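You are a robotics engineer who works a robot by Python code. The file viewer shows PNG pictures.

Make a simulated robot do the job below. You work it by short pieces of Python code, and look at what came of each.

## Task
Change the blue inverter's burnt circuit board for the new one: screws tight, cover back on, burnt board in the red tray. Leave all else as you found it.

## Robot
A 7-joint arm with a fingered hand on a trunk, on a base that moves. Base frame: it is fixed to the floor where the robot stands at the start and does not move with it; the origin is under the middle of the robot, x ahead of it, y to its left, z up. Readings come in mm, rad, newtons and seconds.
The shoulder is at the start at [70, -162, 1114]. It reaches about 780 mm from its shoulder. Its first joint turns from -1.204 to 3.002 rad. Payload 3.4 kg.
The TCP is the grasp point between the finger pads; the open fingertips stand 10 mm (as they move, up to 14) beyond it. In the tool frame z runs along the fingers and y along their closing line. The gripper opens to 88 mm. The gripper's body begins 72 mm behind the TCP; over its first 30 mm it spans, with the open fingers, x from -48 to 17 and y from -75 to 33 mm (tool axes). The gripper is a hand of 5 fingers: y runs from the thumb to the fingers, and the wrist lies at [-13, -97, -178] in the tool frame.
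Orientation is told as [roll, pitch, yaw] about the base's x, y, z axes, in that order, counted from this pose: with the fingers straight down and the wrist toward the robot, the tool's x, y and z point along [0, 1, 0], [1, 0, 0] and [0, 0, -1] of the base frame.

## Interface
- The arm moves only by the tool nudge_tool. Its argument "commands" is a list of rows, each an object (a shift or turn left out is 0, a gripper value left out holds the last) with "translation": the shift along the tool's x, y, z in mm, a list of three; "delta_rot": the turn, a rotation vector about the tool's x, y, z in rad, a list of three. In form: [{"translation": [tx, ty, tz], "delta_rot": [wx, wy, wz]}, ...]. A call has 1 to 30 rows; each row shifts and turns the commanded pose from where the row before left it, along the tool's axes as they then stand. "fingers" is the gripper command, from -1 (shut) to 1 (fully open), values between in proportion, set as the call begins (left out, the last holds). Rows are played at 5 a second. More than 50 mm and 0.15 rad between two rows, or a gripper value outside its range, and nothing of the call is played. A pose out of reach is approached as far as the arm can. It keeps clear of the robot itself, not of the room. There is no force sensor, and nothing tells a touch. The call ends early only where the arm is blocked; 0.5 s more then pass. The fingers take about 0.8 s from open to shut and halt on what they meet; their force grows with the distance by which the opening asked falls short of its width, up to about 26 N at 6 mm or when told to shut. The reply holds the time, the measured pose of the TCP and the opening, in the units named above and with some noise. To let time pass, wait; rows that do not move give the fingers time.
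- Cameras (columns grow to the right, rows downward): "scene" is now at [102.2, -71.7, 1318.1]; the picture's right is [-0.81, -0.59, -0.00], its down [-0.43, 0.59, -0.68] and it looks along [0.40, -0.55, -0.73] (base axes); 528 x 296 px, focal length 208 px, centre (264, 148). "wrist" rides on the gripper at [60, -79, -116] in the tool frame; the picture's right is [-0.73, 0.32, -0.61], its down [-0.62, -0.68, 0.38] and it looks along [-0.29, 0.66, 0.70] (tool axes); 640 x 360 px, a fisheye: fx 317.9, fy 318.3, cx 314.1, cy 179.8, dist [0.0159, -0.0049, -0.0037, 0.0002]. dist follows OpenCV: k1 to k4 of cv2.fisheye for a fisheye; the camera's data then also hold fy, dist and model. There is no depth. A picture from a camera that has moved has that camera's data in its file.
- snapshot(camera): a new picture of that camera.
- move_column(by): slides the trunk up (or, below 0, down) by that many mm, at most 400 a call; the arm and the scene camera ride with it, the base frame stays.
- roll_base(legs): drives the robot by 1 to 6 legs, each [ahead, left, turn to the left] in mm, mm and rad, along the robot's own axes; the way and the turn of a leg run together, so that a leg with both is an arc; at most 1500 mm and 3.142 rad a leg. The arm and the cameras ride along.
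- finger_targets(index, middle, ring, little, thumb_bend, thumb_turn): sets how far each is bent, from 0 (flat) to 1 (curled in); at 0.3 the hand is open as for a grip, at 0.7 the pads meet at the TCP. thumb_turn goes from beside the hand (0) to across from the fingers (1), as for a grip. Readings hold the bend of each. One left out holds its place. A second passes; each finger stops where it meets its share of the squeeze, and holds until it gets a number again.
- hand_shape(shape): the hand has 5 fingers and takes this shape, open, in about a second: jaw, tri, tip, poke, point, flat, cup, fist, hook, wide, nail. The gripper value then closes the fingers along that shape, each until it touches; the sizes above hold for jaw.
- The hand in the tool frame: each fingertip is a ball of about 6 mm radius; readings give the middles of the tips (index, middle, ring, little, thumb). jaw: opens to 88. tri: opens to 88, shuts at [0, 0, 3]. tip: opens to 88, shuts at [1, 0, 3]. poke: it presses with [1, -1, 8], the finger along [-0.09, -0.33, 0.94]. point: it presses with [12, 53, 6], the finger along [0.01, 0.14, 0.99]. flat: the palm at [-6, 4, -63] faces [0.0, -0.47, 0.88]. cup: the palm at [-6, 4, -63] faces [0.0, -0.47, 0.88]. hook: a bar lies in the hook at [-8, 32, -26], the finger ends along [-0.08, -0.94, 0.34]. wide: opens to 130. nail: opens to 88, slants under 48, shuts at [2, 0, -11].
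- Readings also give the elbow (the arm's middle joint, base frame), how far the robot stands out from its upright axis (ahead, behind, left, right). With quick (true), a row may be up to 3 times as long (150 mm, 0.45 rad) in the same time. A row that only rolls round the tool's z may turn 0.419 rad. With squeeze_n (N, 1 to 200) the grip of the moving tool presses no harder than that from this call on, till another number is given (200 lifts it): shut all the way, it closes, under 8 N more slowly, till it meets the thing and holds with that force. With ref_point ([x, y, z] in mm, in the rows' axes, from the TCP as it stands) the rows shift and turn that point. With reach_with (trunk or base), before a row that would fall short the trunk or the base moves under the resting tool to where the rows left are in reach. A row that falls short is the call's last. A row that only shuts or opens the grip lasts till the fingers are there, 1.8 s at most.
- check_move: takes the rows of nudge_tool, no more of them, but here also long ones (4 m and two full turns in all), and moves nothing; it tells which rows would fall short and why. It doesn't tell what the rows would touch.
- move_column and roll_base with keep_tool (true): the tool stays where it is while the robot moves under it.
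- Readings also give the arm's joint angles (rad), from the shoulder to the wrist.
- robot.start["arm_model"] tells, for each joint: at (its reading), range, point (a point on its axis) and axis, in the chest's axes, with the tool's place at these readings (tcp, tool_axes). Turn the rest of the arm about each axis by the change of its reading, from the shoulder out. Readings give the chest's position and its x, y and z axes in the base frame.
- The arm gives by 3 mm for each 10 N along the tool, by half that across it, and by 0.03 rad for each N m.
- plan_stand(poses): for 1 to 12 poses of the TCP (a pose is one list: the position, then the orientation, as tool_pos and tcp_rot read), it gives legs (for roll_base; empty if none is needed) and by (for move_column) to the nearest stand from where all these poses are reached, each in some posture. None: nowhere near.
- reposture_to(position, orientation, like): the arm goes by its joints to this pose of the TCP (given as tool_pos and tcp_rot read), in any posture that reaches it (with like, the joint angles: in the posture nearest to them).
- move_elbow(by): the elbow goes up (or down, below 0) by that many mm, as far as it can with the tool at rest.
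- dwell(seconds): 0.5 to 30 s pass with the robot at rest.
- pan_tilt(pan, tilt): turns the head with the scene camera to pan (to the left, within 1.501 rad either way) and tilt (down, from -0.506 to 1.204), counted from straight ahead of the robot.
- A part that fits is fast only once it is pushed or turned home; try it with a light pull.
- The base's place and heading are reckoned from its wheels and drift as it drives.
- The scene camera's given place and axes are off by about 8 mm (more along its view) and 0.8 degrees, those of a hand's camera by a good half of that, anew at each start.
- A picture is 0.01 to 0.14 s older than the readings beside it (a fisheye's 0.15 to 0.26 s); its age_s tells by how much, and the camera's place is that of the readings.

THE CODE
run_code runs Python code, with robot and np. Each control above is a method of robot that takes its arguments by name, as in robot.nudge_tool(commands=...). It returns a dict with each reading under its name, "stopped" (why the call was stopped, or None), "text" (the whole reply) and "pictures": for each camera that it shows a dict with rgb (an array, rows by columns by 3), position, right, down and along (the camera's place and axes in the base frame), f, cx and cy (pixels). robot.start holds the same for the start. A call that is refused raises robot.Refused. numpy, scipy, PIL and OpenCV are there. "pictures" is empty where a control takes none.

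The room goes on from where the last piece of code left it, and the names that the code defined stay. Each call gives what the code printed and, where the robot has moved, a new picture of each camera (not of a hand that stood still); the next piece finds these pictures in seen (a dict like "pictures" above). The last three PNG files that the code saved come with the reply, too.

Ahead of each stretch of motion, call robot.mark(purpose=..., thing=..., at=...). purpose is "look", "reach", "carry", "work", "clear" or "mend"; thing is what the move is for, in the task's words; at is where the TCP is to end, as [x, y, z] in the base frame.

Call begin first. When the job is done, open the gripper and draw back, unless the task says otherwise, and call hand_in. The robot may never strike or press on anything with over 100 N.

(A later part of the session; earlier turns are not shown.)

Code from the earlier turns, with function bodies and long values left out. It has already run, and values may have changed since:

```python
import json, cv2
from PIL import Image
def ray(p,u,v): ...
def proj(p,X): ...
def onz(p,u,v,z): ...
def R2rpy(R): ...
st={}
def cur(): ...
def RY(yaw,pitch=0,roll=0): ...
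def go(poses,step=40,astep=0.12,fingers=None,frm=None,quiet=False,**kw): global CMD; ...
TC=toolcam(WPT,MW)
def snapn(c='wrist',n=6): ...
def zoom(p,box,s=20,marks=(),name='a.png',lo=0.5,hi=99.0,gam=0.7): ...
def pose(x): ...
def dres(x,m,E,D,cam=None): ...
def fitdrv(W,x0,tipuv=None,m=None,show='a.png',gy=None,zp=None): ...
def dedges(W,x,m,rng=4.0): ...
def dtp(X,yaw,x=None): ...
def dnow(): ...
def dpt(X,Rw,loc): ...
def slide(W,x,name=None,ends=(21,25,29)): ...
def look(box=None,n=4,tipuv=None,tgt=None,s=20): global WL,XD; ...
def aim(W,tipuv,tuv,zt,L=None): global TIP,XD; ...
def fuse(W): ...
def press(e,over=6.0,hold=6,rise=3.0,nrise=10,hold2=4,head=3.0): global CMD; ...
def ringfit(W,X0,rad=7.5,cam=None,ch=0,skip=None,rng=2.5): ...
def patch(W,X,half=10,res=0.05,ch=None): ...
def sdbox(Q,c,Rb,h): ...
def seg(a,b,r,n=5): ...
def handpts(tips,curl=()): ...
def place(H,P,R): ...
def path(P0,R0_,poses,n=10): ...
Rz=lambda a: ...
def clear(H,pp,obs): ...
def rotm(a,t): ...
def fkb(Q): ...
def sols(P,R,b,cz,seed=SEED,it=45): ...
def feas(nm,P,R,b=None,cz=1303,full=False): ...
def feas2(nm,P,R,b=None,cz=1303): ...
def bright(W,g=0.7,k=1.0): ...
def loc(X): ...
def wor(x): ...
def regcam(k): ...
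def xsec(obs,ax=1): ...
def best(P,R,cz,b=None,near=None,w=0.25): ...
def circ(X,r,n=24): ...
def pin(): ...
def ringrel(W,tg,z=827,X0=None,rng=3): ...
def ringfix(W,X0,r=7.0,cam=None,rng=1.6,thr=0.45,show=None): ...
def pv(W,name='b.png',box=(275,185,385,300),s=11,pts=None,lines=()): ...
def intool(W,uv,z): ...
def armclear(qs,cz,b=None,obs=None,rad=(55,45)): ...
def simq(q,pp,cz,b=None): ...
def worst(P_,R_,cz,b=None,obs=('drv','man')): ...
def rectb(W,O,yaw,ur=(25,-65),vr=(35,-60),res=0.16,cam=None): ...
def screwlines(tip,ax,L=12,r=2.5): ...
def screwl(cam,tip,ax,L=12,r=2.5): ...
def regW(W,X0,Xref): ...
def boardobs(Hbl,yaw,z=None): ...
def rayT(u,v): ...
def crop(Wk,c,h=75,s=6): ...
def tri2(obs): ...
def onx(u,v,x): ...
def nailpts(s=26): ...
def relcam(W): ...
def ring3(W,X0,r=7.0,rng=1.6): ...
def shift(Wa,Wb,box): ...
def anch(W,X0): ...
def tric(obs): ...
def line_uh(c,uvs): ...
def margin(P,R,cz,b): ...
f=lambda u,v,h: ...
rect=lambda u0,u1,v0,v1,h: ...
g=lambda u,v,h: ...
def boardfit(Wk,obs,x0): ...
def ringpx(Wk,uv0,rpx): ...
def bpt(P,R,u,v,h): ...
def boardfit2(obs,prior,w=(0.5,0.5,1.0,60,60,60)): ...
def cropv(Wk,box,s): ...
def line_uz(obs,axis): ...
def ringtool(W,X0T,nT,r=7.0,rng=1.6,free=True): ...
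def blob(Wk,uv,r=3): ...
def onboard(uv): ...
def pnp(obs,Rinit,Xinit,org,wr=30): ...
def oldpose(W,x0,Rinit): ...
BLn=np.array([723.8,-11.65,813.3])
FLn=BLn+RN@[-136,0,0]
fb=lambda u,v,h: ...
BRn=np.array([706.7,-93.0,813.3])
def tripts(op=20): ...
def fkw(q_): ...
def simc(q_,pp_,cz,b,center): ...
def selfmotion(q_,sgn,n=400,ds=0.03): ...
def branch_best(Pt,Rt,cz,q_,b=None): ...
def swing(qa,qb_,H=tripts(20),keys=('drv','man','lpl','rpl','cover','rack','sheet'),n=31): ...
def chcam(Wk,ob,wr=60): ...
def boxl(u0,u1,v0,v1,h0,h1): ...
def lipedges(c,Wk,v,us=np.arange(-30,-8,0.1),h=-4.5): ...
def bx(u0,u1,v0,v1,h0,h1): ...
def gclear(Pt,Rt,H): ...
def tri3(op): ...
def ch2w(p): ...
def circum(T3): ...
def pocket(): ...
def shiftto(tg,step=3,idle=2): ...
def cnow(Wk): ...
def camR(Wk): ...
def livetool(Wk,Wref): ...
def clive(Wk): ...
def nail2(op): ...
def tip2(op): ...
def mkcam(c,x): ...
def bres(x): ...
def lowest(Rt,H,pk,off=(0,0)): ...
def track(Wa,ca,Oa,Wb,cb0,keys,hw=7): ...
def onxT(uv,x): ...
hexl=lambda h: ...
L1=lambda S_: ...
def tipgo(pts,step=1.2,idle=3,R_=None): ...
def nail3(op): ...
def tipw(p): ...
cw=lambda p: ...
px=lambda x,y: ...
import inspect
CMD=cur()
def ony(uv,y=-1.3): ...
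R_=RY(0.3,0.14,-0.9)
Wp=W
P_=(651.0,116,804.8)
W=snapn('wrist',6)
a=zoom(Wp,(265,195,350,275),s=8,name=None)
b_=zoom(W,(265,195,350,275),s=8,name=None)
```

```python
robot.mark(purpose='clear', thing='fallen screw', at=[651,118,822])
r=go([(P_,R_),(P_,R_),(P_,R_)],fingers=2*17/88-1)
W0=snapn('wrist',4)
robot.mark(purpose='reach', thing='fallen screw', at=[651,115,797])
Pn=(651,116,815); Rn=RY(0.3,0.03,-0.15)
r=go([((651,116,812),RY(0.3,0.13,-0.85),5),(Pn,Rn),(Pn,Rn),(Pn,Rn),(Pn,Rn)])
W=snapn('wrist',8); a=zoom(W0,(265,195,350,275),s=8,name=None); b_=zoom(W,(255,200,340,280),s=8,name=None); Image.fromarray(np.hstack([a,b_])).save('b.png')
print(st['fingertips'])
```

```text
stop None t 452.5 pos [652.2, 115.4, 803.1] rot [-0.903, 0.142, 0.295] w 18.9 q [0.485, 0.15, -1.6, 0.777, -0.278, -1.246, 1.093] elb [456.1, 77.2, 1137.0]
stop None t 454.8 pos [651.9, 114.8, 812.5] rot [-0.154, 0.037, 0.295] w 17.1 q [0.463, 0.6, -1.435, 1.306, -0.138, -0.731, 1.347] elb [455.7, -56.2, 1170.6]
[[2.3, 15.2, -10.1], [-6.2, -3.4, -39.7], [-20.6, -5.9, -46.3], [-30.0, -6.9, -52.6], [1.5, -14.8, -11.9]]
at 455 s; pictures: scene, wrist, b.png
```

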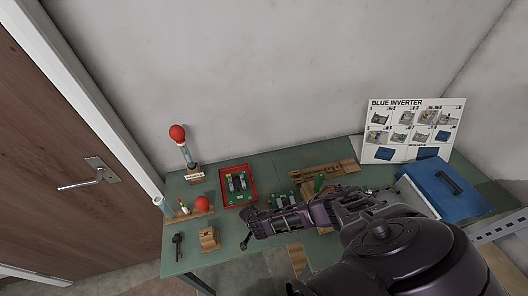

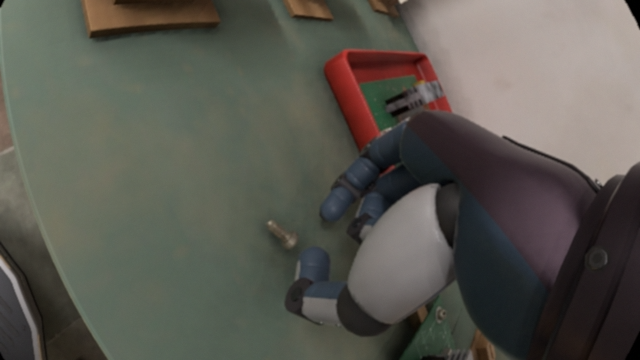

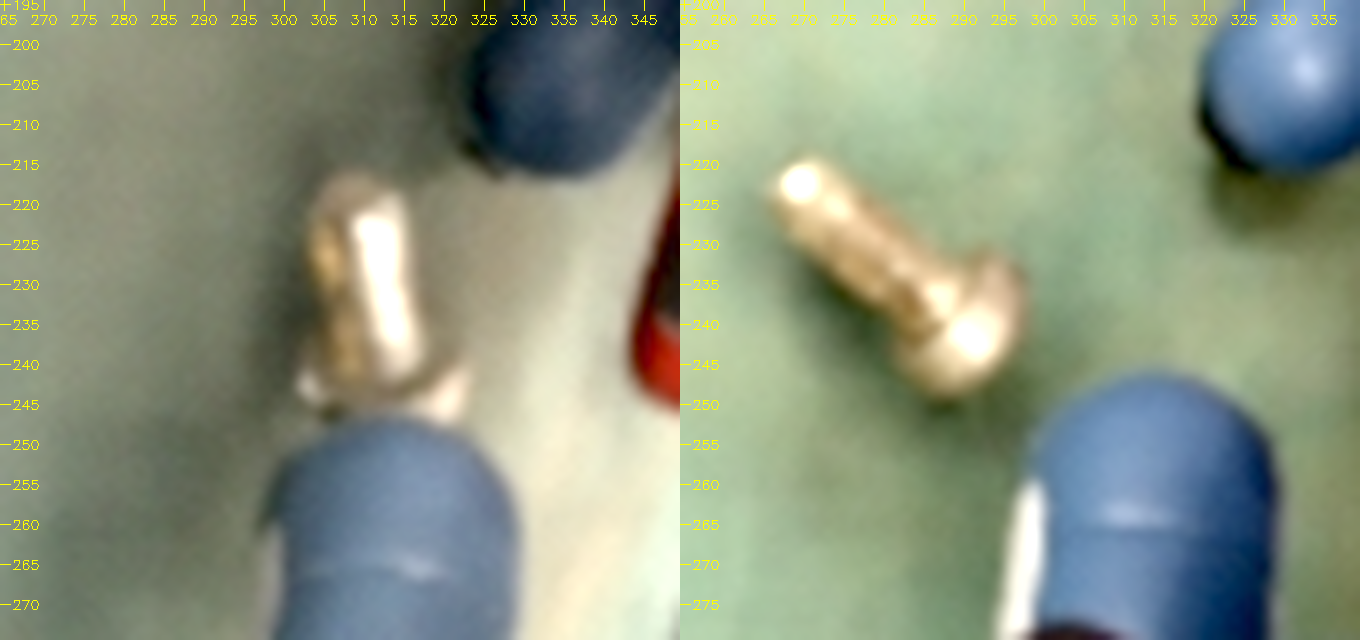

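```python
c0=relcam(W0); c1=relcam(W)
print(tric([(c0,(312.3,241)),(c1,(290.5,240))]), tric([(c0,(309.3,221.5)),(c1,(270,223.5))]))
for zb in (797,798,799,800):
    H=onz(c1,290.3,240,zb+4.6); T=onz(c1,270,223.5,zb+2.3); d=T-H
    H0=onz(c0,312.3,241,zb+4.6); T0=onz(c0,309.3,221.5,zb+2.3)
    print(zb,H.round(1),T.round(1),np.linalg.norm(d).round(1),np.arctan2(-d[0],d[1]).round(3),H0.round(1),T0.round(1))
zoom(W,(255,205,315,265),s=16,name='a.png')
```

```text
(array([647.785, 120.051, 804.523]), [[0.0, -0.0], [-0.0, 0.0]]) (array([644.63 , 132.389, 802.341]), [[-0.2, 0.2], [0.1, -0.3]])
797 [650.  118.9 801.6] [646.7 131.4 799.3] 13.1 0.253 [656.9 111.5 801.6] [653.5 125.1 799.3]
798 [649.2 119.3 802.6] [646.  131.7 800.3] 13.0 0.252 [653.8 114.4 802.6] [650.6 127.5 800.3]
799 [648.4 119.8 803.6] [645.3 132.  801.3] 12.8 0.251 [650.6 117.3 803.6] [647.8 129.9 801.3]
800 [647.6 120.2 804.6] [644.6 132.3 802.3] 12.7 0.25 [647.5 120.3 804.6] [644.9 132.3 802.3]
at 455 s; pictures: a.png
```

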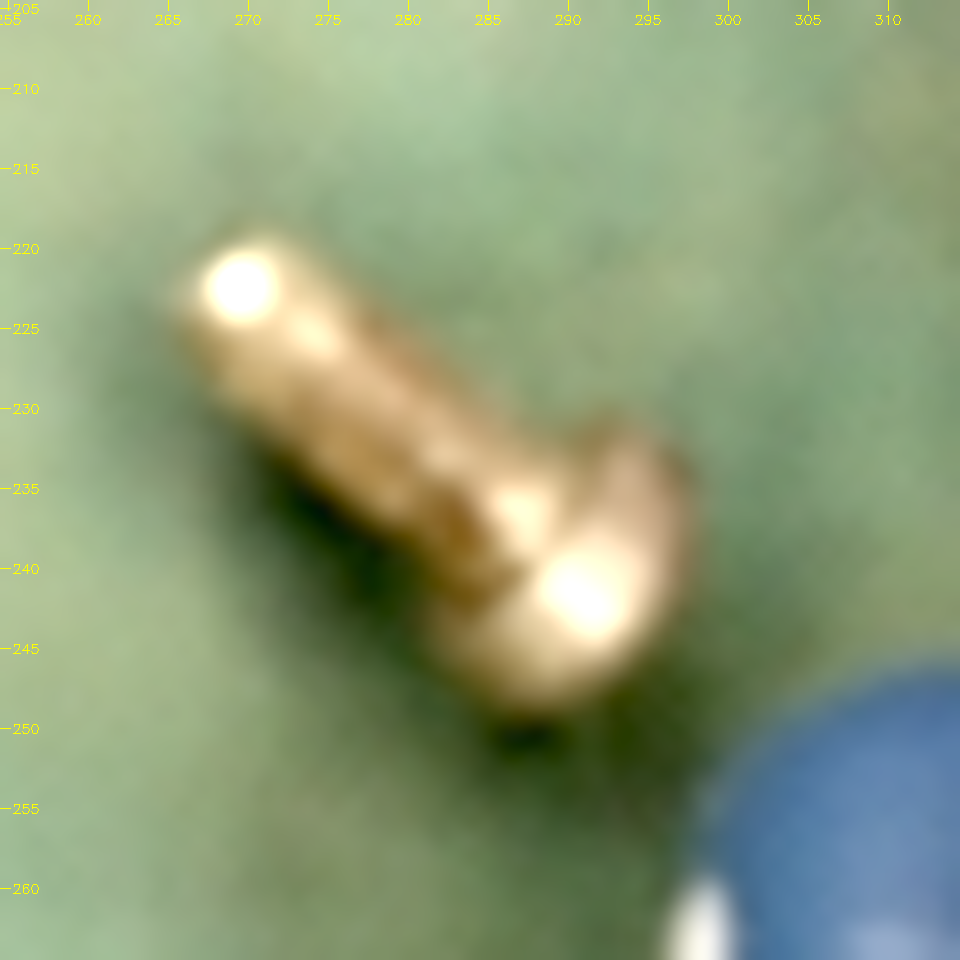

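```python
Hs=np.array([647.7,120.1,804.55]); Rg=RY(0.255,0,-0.15)
Pg=Hs-Rg@np.array([2.3,-0.5,-8.8]); print(Pg)
off=cur()[0]-CMD[0]; print('off',off, R2rpy(cur()[1])-R2rpy(CMD[1]))
Rc=RY(0.26,-0.005,-0.147)
P1=Pg-off+[0,0,7.5]
r=go([(P1,Rc,5),(P1,Rc),(P1,Rc),(P1,Rc)],fingers=2*12.5/88-1)
W1=snapn('wrist',8); c=relcam(W1)
zoom(W1,(265,200,345,270),s=12,name='a.png',marks=[proj(c,Hs)])
P,R=cur(); print(R.T@(Hs-P), st['fingertips'])
```

```text
[649.089 116.753 796.193]
off [ 0.9 -1.2 -2.5] [-0.004  0.007 -0.005]
stop None t 456.0 pos [649.1, 117.9, 803.1] rot [-0.148, 0.002, 0.257] w 12.5 q [0.421, 0.569, -1.398, 1.26, -0.223, -0.728, 1.421] elb [444.9, -48.2, 1163.0]
[ 2.243 -0.798 -1.799] [[2.8, 13.2, -9.4], [-6.2, -3.4, -39.7], [-20.6, -5.9, -46.3], [-30.6, -8.0, -52.3], [2.2, -12.1, -10.5]]
at 456 s; pictures: scene, wrist, a.png
```

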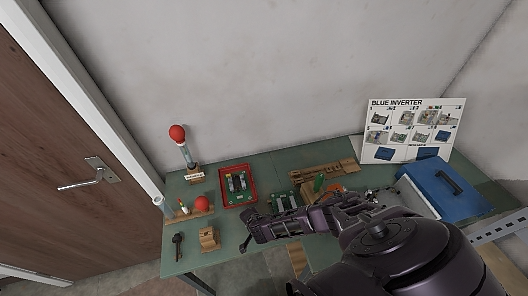

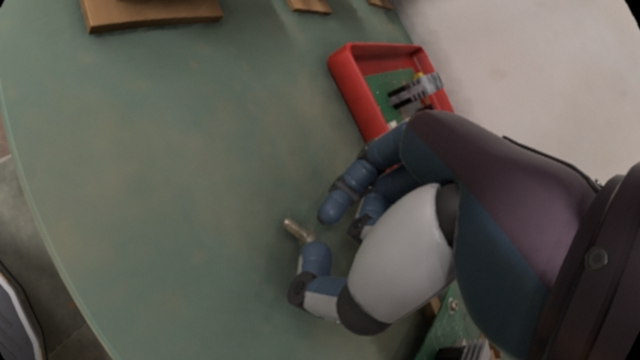

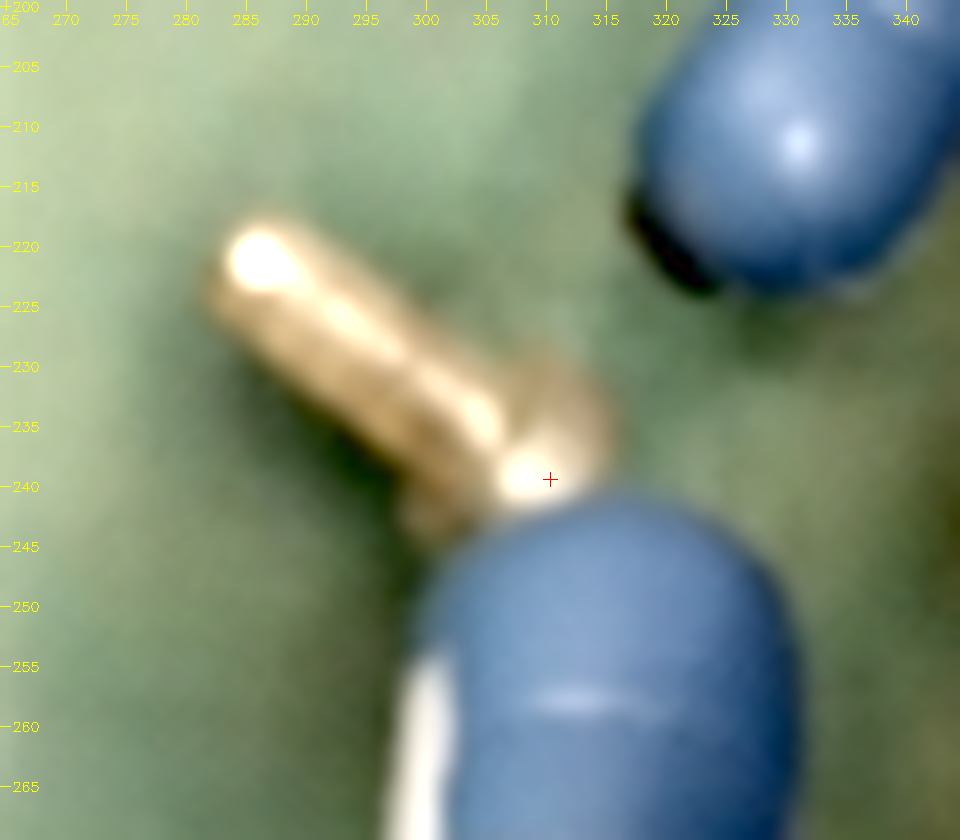

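```python
P,R=cur()
print(tric([(c1,(290.3,240)),(c,(307.5,238.5))]), tric([(c1,(270,223.5)),(c,(286.5,222.7))]))
for zb in (798,799,800,801):
    H=onz(c,307.5,238.5,zb+4.6); T=onz(c,286.5,222.7,zb+2.3); d=T-H
    print(zb,(R.T@(H-P)).round(1),(R.T@(T-P)).round(1),np.linalg.norm(d).round(1))
# camera motion between the two pictures from the scene itself
def relmove(Wa,Wb,z=800,mask=None):
    ca=relcam(Wa); cb=relcam(Wb)
    ga=cv2.cvtColor(Wa['rgb'],cv2.COLOR_RGB2GRAY); gb=cv2.cvtColor(Wb['rgb'],cv2.COLOR_RGB2GRAY)
    return ca,cb
print(proj(c,np.array([P+R@np.array(t) for t in st['fingertips']])[[0,4]]))
Image.fromarray(np.vstack([bright(W)['rgb'],bright(W1)['rgb']])).resize((1280,1440),Image.LANCZOS).save('a.png')
```

```text
(array([657.605, 115.113, 791.886]), [[-0.0, -0.5], [0.0, 0.5]]) (array([653.806, 128.723, 789.798]), [[-0.0, -0.5], [0.0, 0.5]])
798 [ 2.9 -0.1  0.1] [15.7 -0.   0.5] 12.8
799 [ 3.4 -0.8 -1. ] [16.1 -0.7 -0.6] 12.7
800 [ 4.  -1.6 -2.1] [16.5 -1.4 -1.6] 12.5
801 [ 4.5 -2.3 -3.2] [16.9 -2.2 -2.7] 12.4
[[329.071 211.257]
 [313.976 255.54 ]]
at 456 s; pictures: a.png
```

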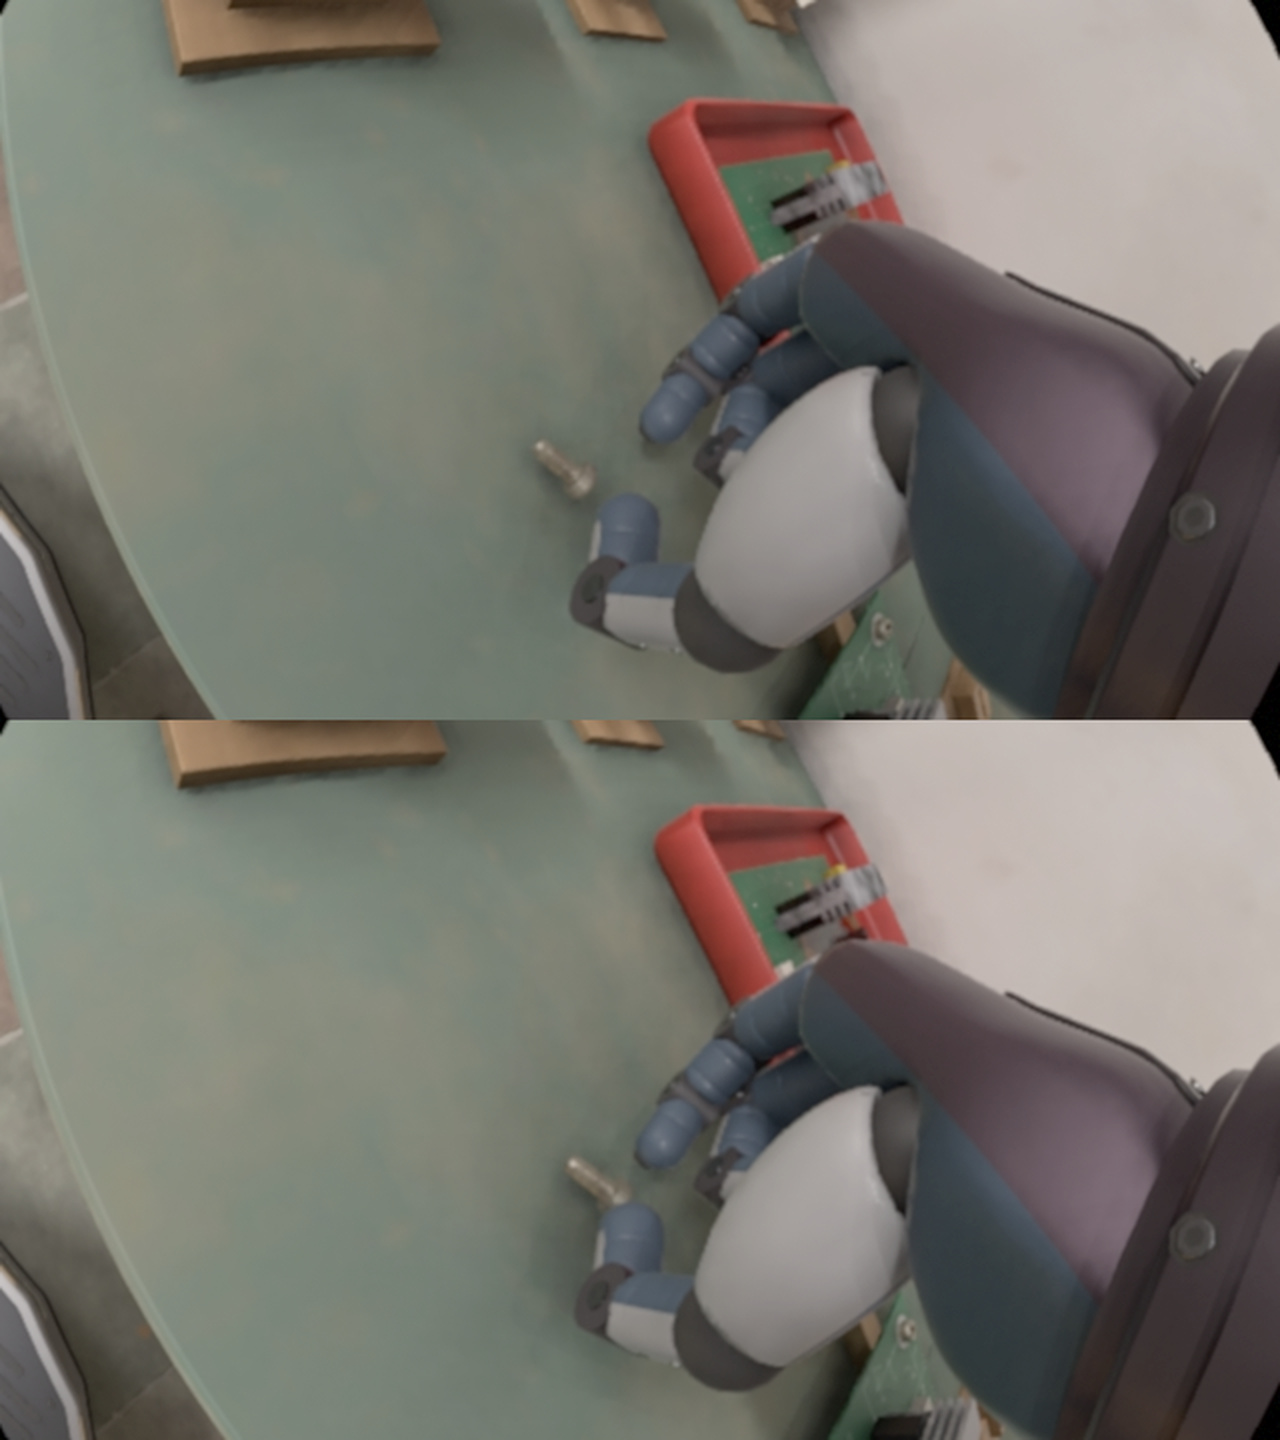

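```python
def tmove(d,step=4,idle=3,**kw):
    P,R=CMD; P1=P+R@np.array(d,float); return go([(P1,R,step)]+[(P1,R)]*idle,**kw)
r=tmove([1.4,-0.5,6.5])
W2=snapn('wrist',8); c=relcam(W2); P,R=cur()
tg=[proj(TC,[2.3,-0.5,-8.8]),proj(TC,[14.9,-0.4,-8.4])]
zoom(W2,(275,195,355,265),s=12,name='a.png',marks=tg); print(tg,st['fingertips'], P-CMD[0])
```

```text
stop None t 457.1 pos [650.6, 117.1, 797.8] rot [-0.151, -0.003, 0.256] w 12.9 q [0.41, 0.548, -1.389, 1.218, -0.255, -0.712, 1.438] elb [447.1, -43.2, 1161.8]
[array([319.925, 235.047]), array([298.612, 218.653])] [[2.8, 13.2, -9.4], [-6.6, -2.9, -39.3], [-20.6, -5.9, -46.3], [-30.6, -8.0, -52.3], [2.2, -12.1, -10.5]] [ 2.973 -1.151 -1.755]
at 457 s; pictures: scene, wrist, a.png
```

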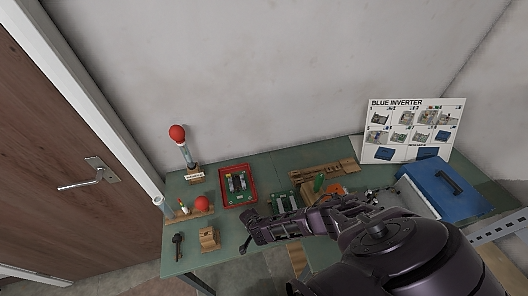

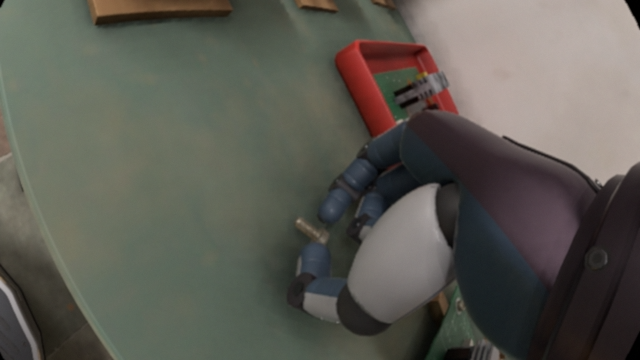

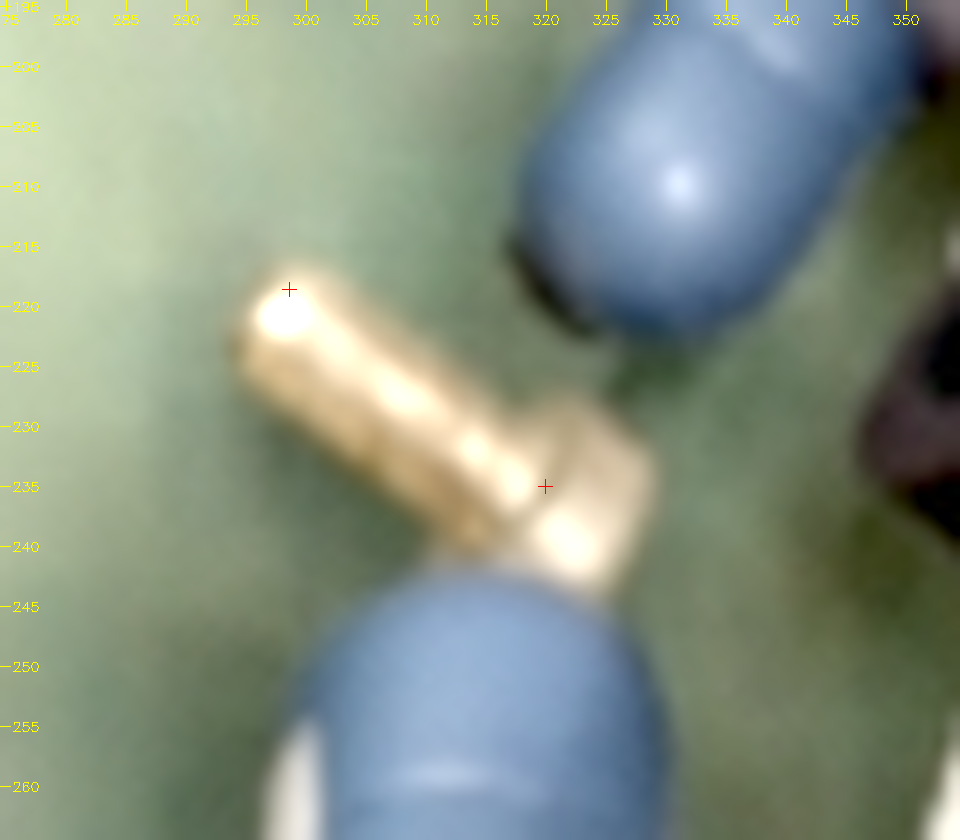

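```python
def onzT(uv,z):
    o,d=ray(TC,*uv); return o+d*(z-o[2])/d[2]
for z in (-7,-8,-8.8,-9.5):
    print(z,onzT((320.3,237.8),z).round(1),onzT((298.7,221.8),z+0.4).round(1))
a=zoom(W1,(290,195,355,275),s=9,name=None); b_=zoom(W2,(290,195,355,275),s=9,name=None); Image.fromarray(np.hstack([a,b_])).save('b.png')
```

```text
-7 [ 0.6 -0.3 -7. ] [13.4 -0.4 -6.6]
-8 [ 1.2 -1.  -8. ] [13.9 -1.1 -7.6]
-8.8 [ 1.6 -1.6 -8.8] [14.2 -1.7 -8.4]
-9.5 [ 2.  -2.1 -9.5] [14.5 -2.2 -9.1]
at 457 s; pictures: b.png
```

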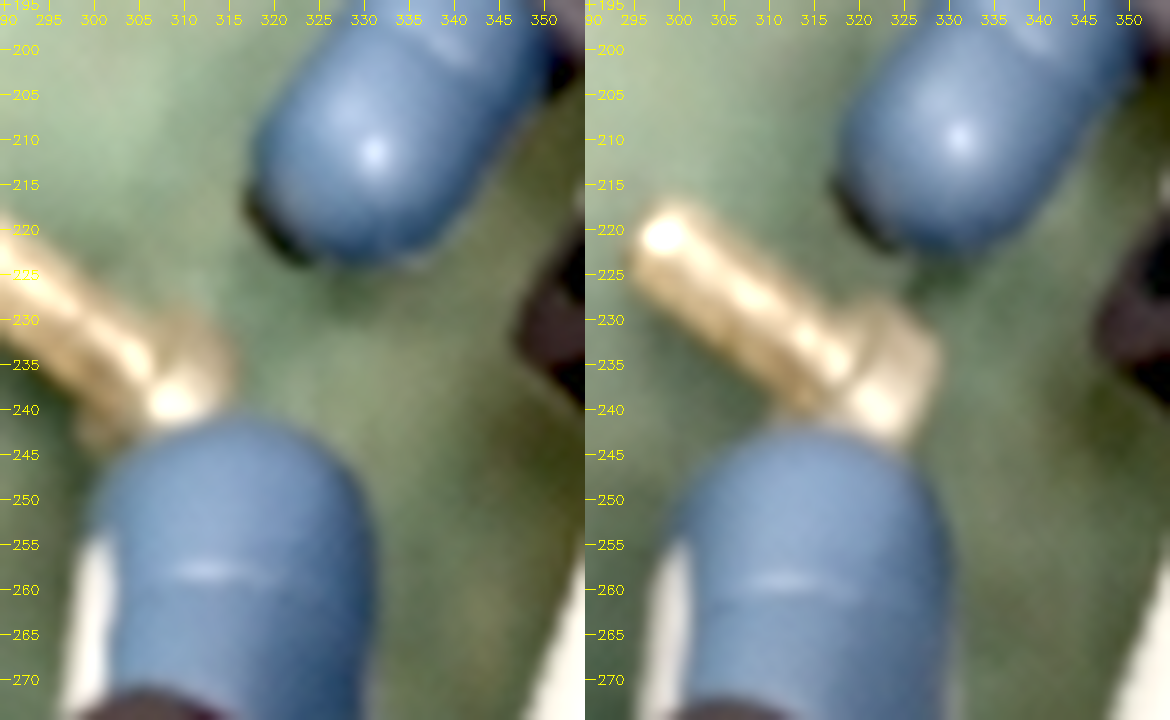

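```python
r=tmove([-1.2,-0.3,1.6])
W3=snapn('wrist',8); P,R=cur()
a=zoom(W2,(285,195,355,275),s=9,name=None,marks=tg); b_=zoom(W3,(285,195,355,275),s=9,name=None,marks=tg); Image.fromarray(np.hstack([a,b_])).save('b.png'); print(st['fingertips'], P-CMD[0])
```

```text
stop None t 458.0 pos [648.4, 116.3, 797.0] rot [-0.151, -0.003, 0.256] w 12.9 q [0.407, 0.55, -1.388, 1.213, -0.26, -0.703, 1.443] elb [447.2, -44.4, 1159.6]
[[1.5, 12.7, -9.8], [-6.6, -2.9, -39.3], [-20.6, -5.9, -46.3], [-30.6, -8.0, -52.3], [2.2, -12.1, -10.5]] [ 0.691 -0.502 -1.147]
at 458 s; pictures: scene, wrist, b.png
```

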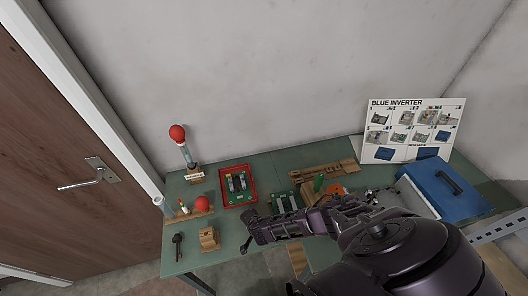

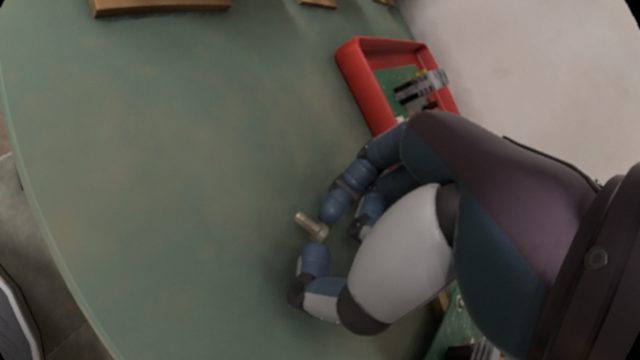

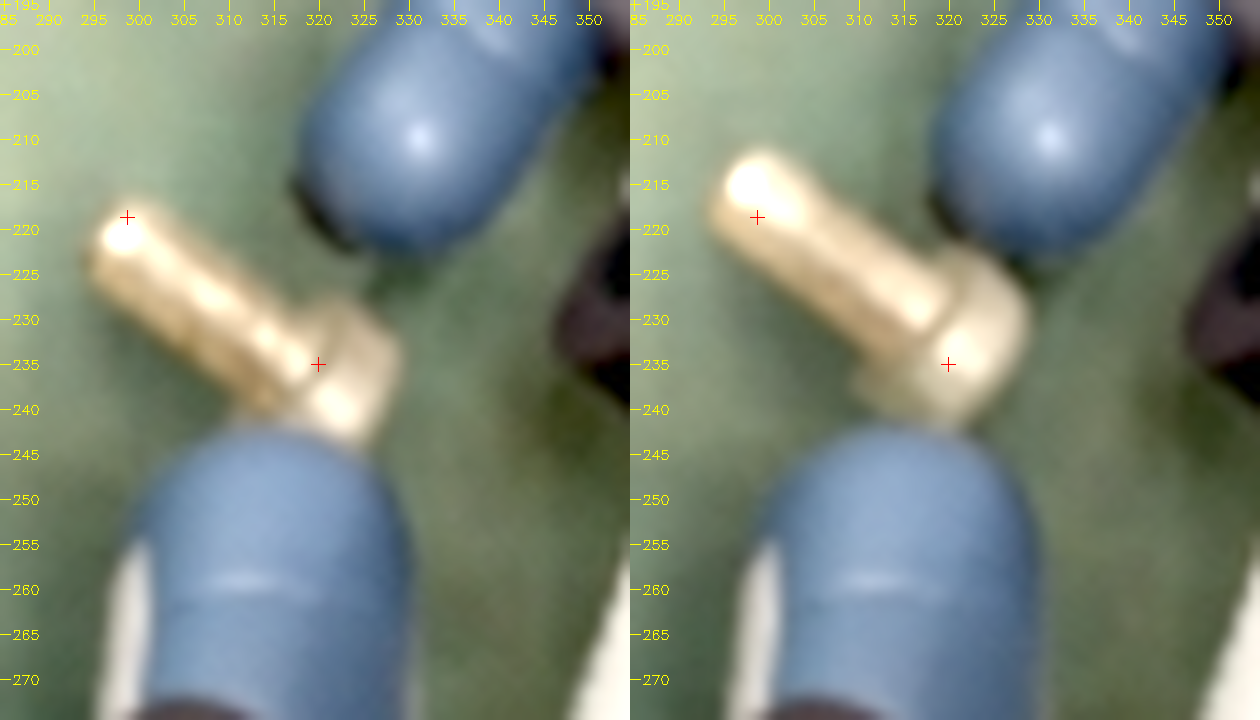

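```python
print([onzT((319.8,232.8),z).round(1) for z in (-7,-8,-9)])
r=tmove([0,0.3,1.1])
W4=snapn('wrist',8); P,R=cur()
a=zoom(W3,(285,195,355,275),s=9,name=None,marks=tg); b_=zoom(W4,(285,195,355,275),s=9,name=None,marks=tg); Image.fromarray(np.hstack([a,b_])).save('b.png'); print(st['fingertips'], P-CMD[0])
```

```text
[array([ 1.8,  1.8, -7. ]), array([ 2.4,  1. , -8. ]), array([ 2.9,  0.3, -9. ])]
stop None t 459.1 pos [649.1, 116.3, 795.9] rot [-0.151, -0.004, 0.256] w 13.5 q [0.407, 0.546, -1.388, 1.208, -0.26, -0.7, 1.443] elb [447.2, -44.4, 1159.6]
[[1.9, 12.1, -11.5], [-6.9, -2.6, -39.9], [-20.6, -5.9, -46.3], [-30.6, -8.0, -52.3], [2.0, -13.4, -11.9]] [ 1.054 -0.425 -1.16 ]
at 459 s; pictures: scene, wrist, b.png
```

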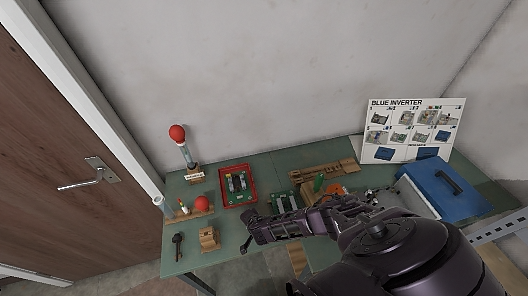

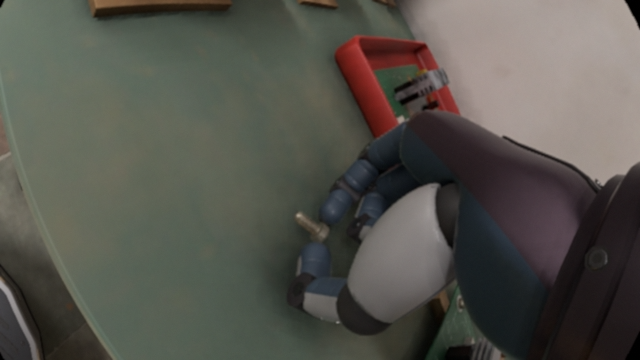

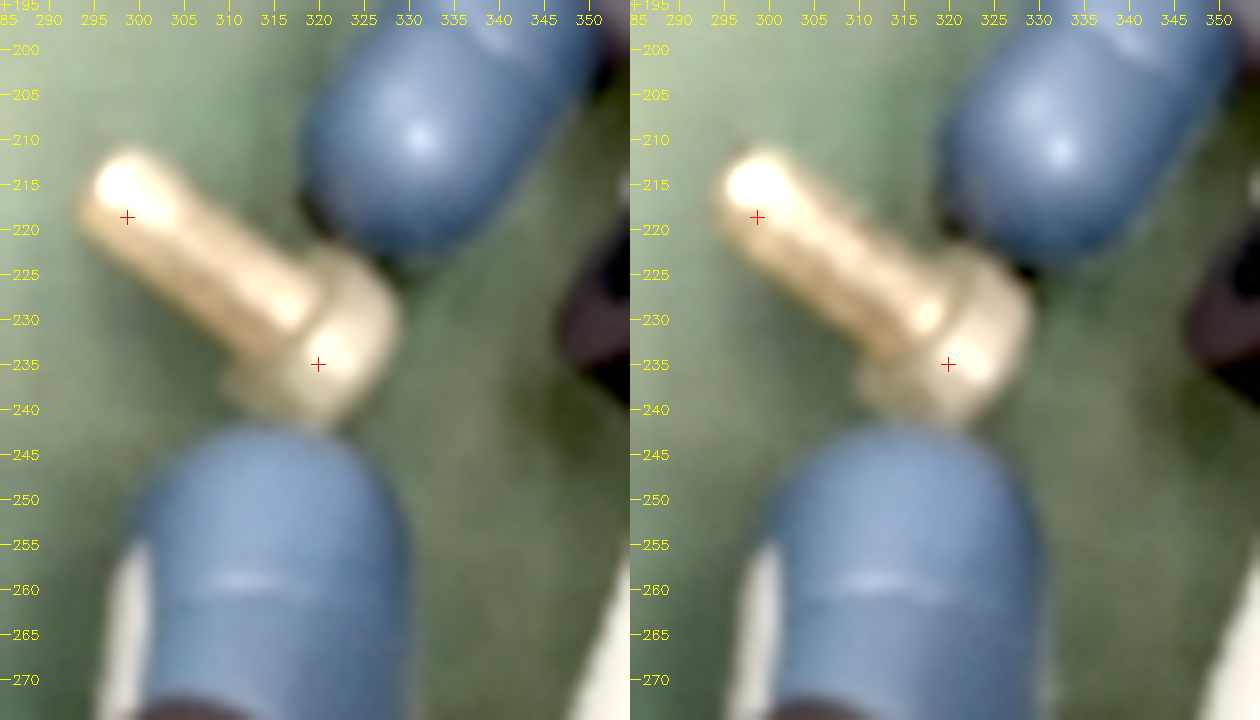

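```python
P_,R_=CMD
r=go([(P_,R_)]*5,fingers=-1,squeeze_n=2)
W5=snapn('wrist',8)
a=zoom(W4,(285,195,355,275),s=9,name=None,marks=tg); b_=zoom(W5,(285,195,355,275),s=9,name=None,marks=tg); Image.fromarray(np.hstack([a,b_])).save('b.png'); print(st['fingertips'])
```

```text
stop None t 460.7 pos [649.3, 116.5, 795.7] rot [-0.151, -0.003, 0.256] w 6.8 q [0.408, 0.546, -1.388, 1.206, -0.26, -0.7, 1.443] elb [443.0, -42.9, 1159.6]
[[3.3, 7.9, -11.8], [-7.2, -3.2, -43.0], [-21.3, -5.9, -49.2], [-31.3, -7.3, -53.8], [1.7, -9.9, -12.4]]
at 461 s; pictures: scene, wrist, b.png
```

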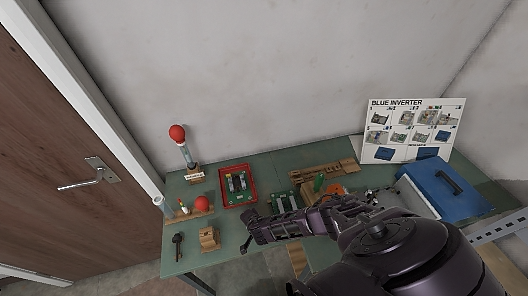

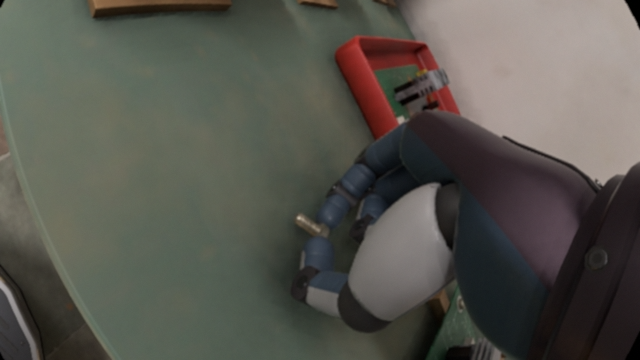

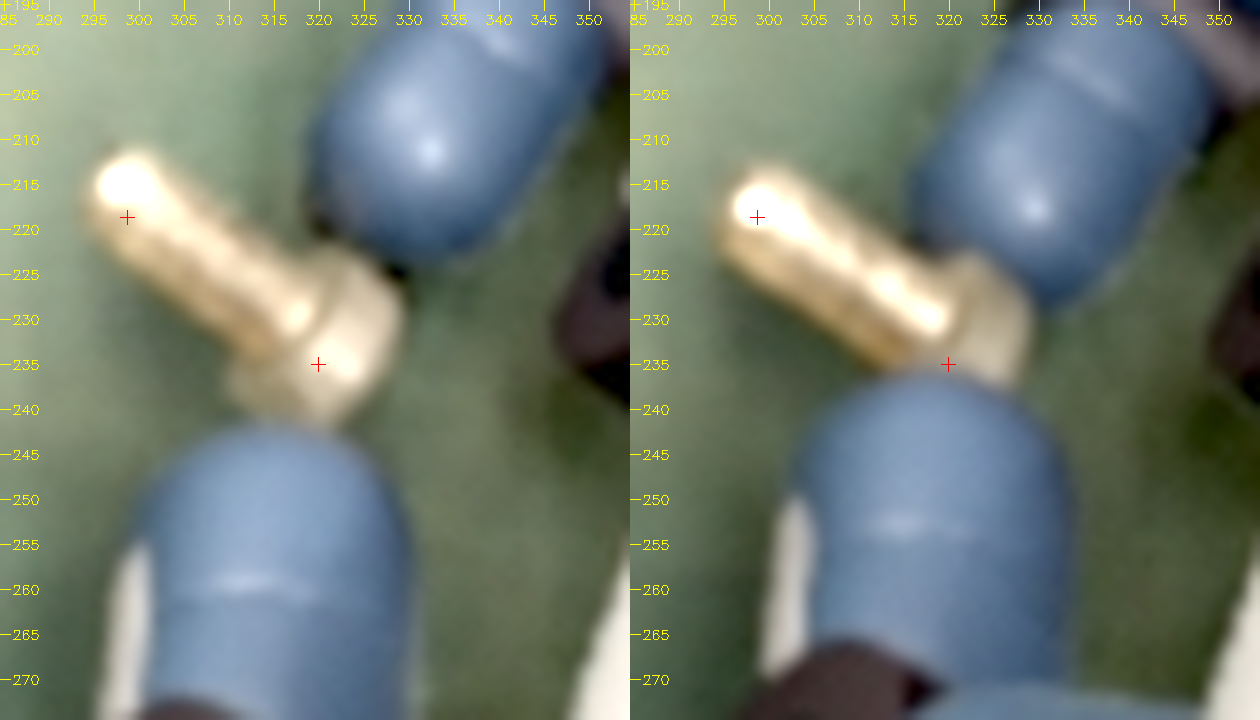

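```python
robot.mark(purpose='carry', thing='screw to the new board front-left hole', at=[590,14,825])
P_,R_=CMD
P1=P_+[0,0,16]
r=go([(P1,R_,6),(P1,R_),(P1,R_)])
W6=snapn('wrist',6)
a=zoom(W5,(285,195,355,275),s=9,name=None,marks=tg); b_=zoom(W6,(285,195,355,275),s=9,name=None,marks=tg); Image.fromarray(np.hstack([a,b_])).save('b.png'); print(st['fingertips'])
print(FLn,BLn,BRn)
```

```text
stop None t 462.2 pos [649.2, 116.1, 813.2] rot [-0.151, -0.003, 0.256] w 0.1 q [0.431, 0.593, -1.419, 1.309, -0.222, -0.759, 1.433] elb [452.3, -55.3, 1165.6]
[[3.2, 3.1, -9.4], [-6.8, -2.5, -42.3], [-21.3, -5.9, -49.2], [-30.4, -6.6, -53.9], [2.1, -5.5, -10.2]]
[590.378  14.702 813.3  ] [723.8  -11.65 813.3 ] [706.7 -93.  813.3]
at 462 s; pictures: scene, wrist, b.png
```

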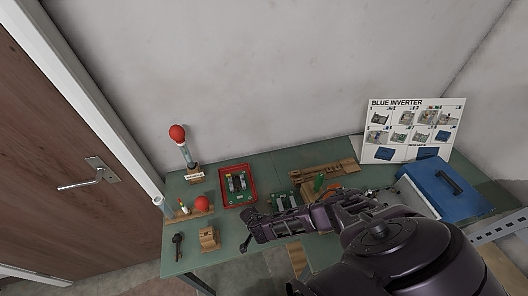

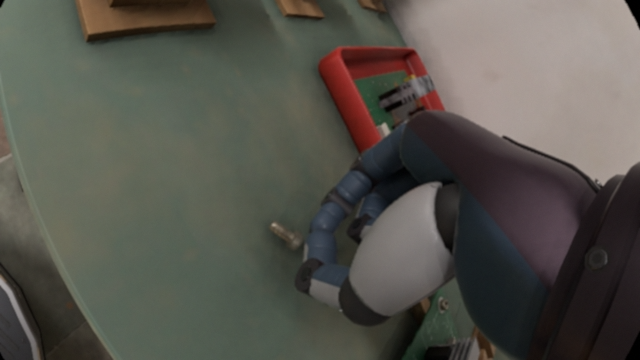

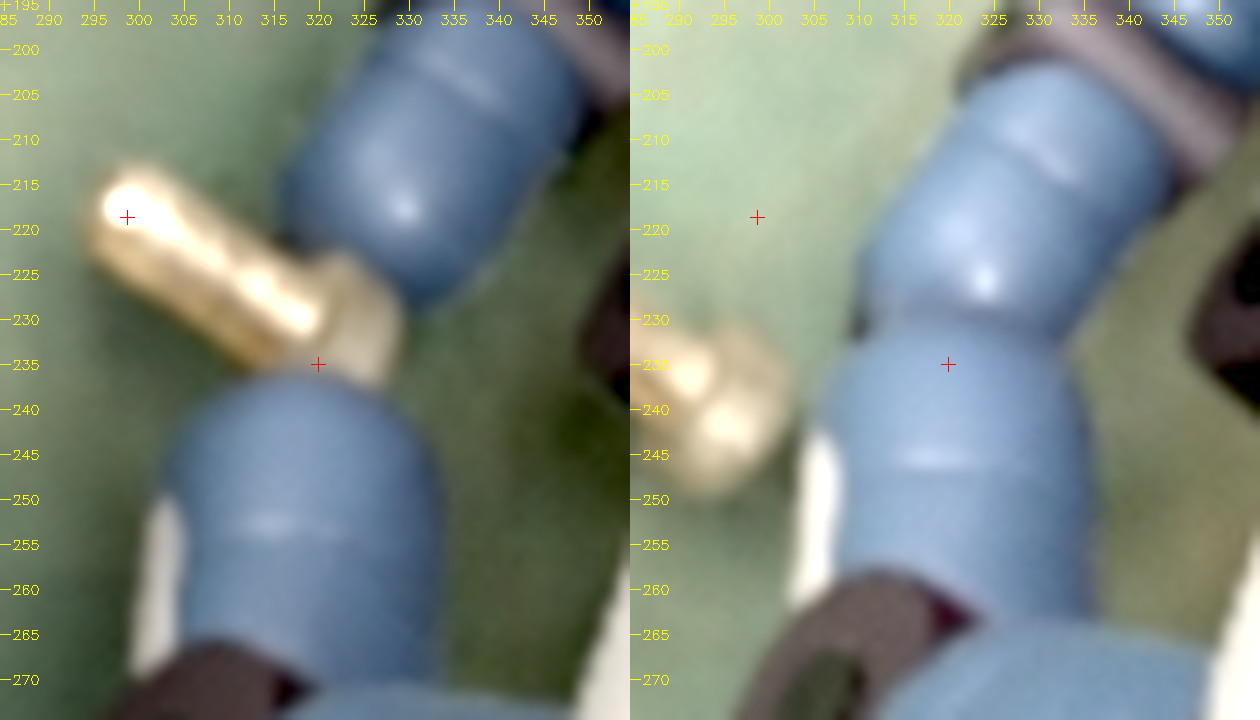

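```python
c6=relcam(W6); c5=relcam(W5)
H5=onz(c5,321,232,804.6); T5=onz(c5,299,218.5,802.3)
print(H5,T5)
zoom(W6,(260,205,320,265),s=16,name='a.png',marks=[proj(c6,H5),proj(c6,T5)])
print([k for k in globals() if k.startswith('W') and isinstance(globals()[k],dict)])
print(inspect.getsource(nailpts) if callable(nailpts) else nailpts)
```

```text
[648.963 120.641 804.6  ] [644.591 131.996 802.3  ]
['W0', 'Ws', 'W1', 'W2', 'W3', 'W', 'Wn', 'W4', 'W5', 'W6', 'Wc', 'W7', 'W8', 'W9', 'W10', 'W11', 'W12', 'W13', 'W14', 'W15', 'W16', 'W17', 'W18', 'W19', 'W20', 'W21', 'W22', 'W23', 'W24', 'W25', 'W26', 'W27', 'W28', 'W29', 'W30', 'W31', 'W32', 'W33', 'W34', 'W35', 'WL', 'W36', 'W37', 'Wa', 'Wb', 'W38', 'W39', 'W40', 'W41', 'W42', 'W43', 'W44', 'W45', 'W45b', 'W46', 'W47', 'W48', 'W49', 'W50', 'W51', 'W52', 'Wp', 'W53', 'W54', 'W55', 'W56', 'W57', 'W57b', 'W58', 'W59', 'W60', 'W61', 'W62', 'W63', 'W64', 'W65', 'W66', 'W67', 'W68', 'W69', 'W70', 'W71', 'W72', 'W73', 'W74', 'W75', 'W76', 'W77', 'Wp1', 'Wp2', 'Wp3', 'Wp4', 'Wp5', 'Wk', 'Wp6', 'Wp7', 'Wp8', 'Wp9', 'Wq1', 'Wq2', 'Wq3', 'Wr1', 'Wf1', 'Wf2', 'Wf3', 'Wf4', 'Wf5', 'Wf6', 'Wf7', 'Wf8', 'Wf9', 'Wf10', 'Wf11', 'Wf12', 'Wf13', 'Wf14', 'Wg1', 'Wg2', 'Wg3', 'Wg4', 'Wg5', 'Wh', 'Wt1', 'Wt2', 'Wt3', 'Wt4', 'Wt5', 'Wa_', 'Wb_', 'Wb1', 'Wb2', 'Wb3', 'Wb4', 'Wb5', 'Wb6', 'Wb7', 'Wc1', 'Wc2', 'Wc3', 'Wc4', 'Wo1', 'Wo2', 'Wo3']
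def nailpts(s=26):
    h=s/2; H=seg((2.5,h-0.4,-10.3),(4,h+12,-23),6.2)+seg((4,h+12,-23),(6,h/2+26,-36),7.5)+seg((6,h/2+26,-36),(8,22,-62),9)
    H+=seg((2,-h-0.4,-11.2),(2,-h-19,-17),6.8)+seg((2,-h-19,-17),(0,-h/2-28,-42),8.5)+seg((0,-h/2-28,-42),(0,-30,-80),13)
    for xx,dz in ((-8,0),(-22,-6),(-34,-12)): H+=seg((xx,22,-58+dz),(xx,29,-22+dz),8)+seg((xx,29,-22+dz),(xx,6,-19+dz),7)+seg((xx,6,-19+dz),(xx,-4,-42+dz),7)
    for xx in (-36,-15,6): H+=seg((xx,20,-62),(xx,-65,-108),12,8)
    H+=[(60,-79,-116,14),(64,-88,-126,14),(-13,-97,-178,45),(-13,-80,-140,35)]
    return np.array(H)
at 462 s; pictures: a.png
```

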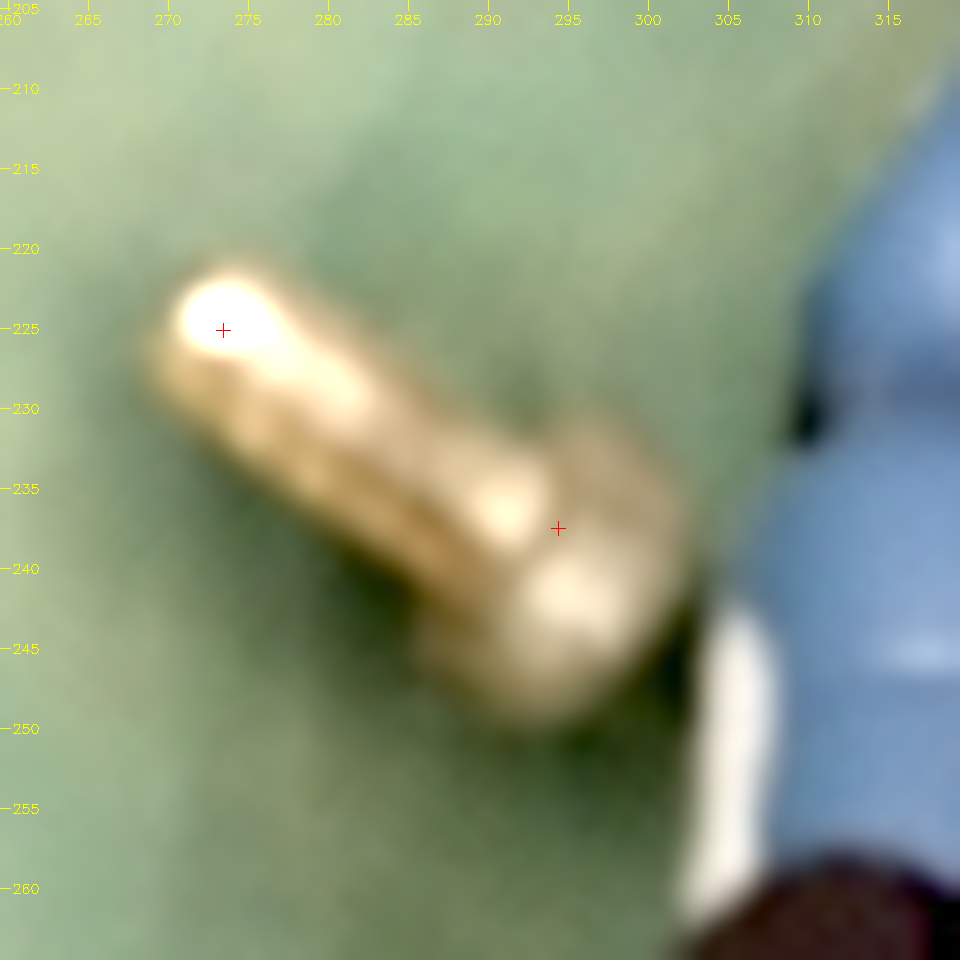

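```python
names=['Wt1','Wt2','Wt3','Wt4','Wt5','Wa_','Wb_','Wb1','Wb2','Wb3','Wb4','Wb5','Wb6','Wb7','Wc1','Wc2','Wc3','Wc4','Wg1','Wg2','Wg3','Wg4','Wg5','W5']
ims=[]
for n in names:
    w=globals()[n]; im=zoom(w,(285,200,350,265),s=5,name=None,marks=tg); cv2.putText(im,n,(5,315),0,0.8,(255,0,255),2); ims.append(im)
    if 'tcp' in w: print(n,w['tcp'][0].round(1),R2rpy(w['tcp'][1]).round(2))
Image.fromarray(np.vstack([np.hstack(ims[i:i+6]) for i in range(0,24,6)])).save('a.png')
```

```text
Wt1 [815.4 110.1 880.8] [-0.    0.01  1.42]
Wt2 [816.2 107.3 845.2] [0.11 0.01 1.42]
Wt3 [815.3 106.2 845.5] [0.11 0.01 1.42]
Wt4 [771.7 143.5 883.7] [ 0.  -0.   1.4]
Wt5 [771.7 143.5 883.7] [ 0.  -0.   1.4]
Wa_ [771.7 143.5 883.7] [ 0.  -0.   1.4]
Wb_ [771.7 143.5 883.7] [ 0.  -0.   1.4]
Wb1 [755.2 159.6 822.9] [ 0.07 -0.    1.41]
Wb2 [755.2 159.6 822.9] [ 0.07 -0.    1.41]
Wb3 [755.2 159.5 823. ] [ 0.07 -0.    1.41]
Wb4 [755.4 159.9 820.3] [ 0.07 -0.    1.41]
Wb5 [755.3 160.1 820.3] [ 0.07 -0.    1.41]
Wb6 [755.3 159.8 820.2] [ 0.07 -0.01  1.41]
Wb7 [756.5 159.6 823.8] [ 0.07 -0.    1.41]
Wc1 [700.5  61.2 876.2] [-0.11  0.1   0.4 ]
Wc2 [712.1 -96.  826.4] [-0.19  0.18 -0.05]
Wc3 [710.1 -94.4 817. ] [-0.19  0.18 -0.05]
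Wc4 [717.1 -76.9 872.3] [-0.19  0.18 -0.05]
Wg1 [ 477.3 -424.7  924.3] [-0.   -0.   -1.76]
Wg2 [ 480.8 -431.5  874.6] [-0.   -0.   -1.76]
Wg3 [ 477.8 -430.4  855.8] [-0.   -0.   -1.76]
Wg4 [ 478.9 -430.   875.4] [-0.   -0.   -1.76]
Wg5 [ 518.7 -400.6 1086.1] [-0.   0.  -0.5]
W5 [649.3 116.5 795.7] [-0.15 -0.    0.26]
at 462 s; pictures: a.png
```

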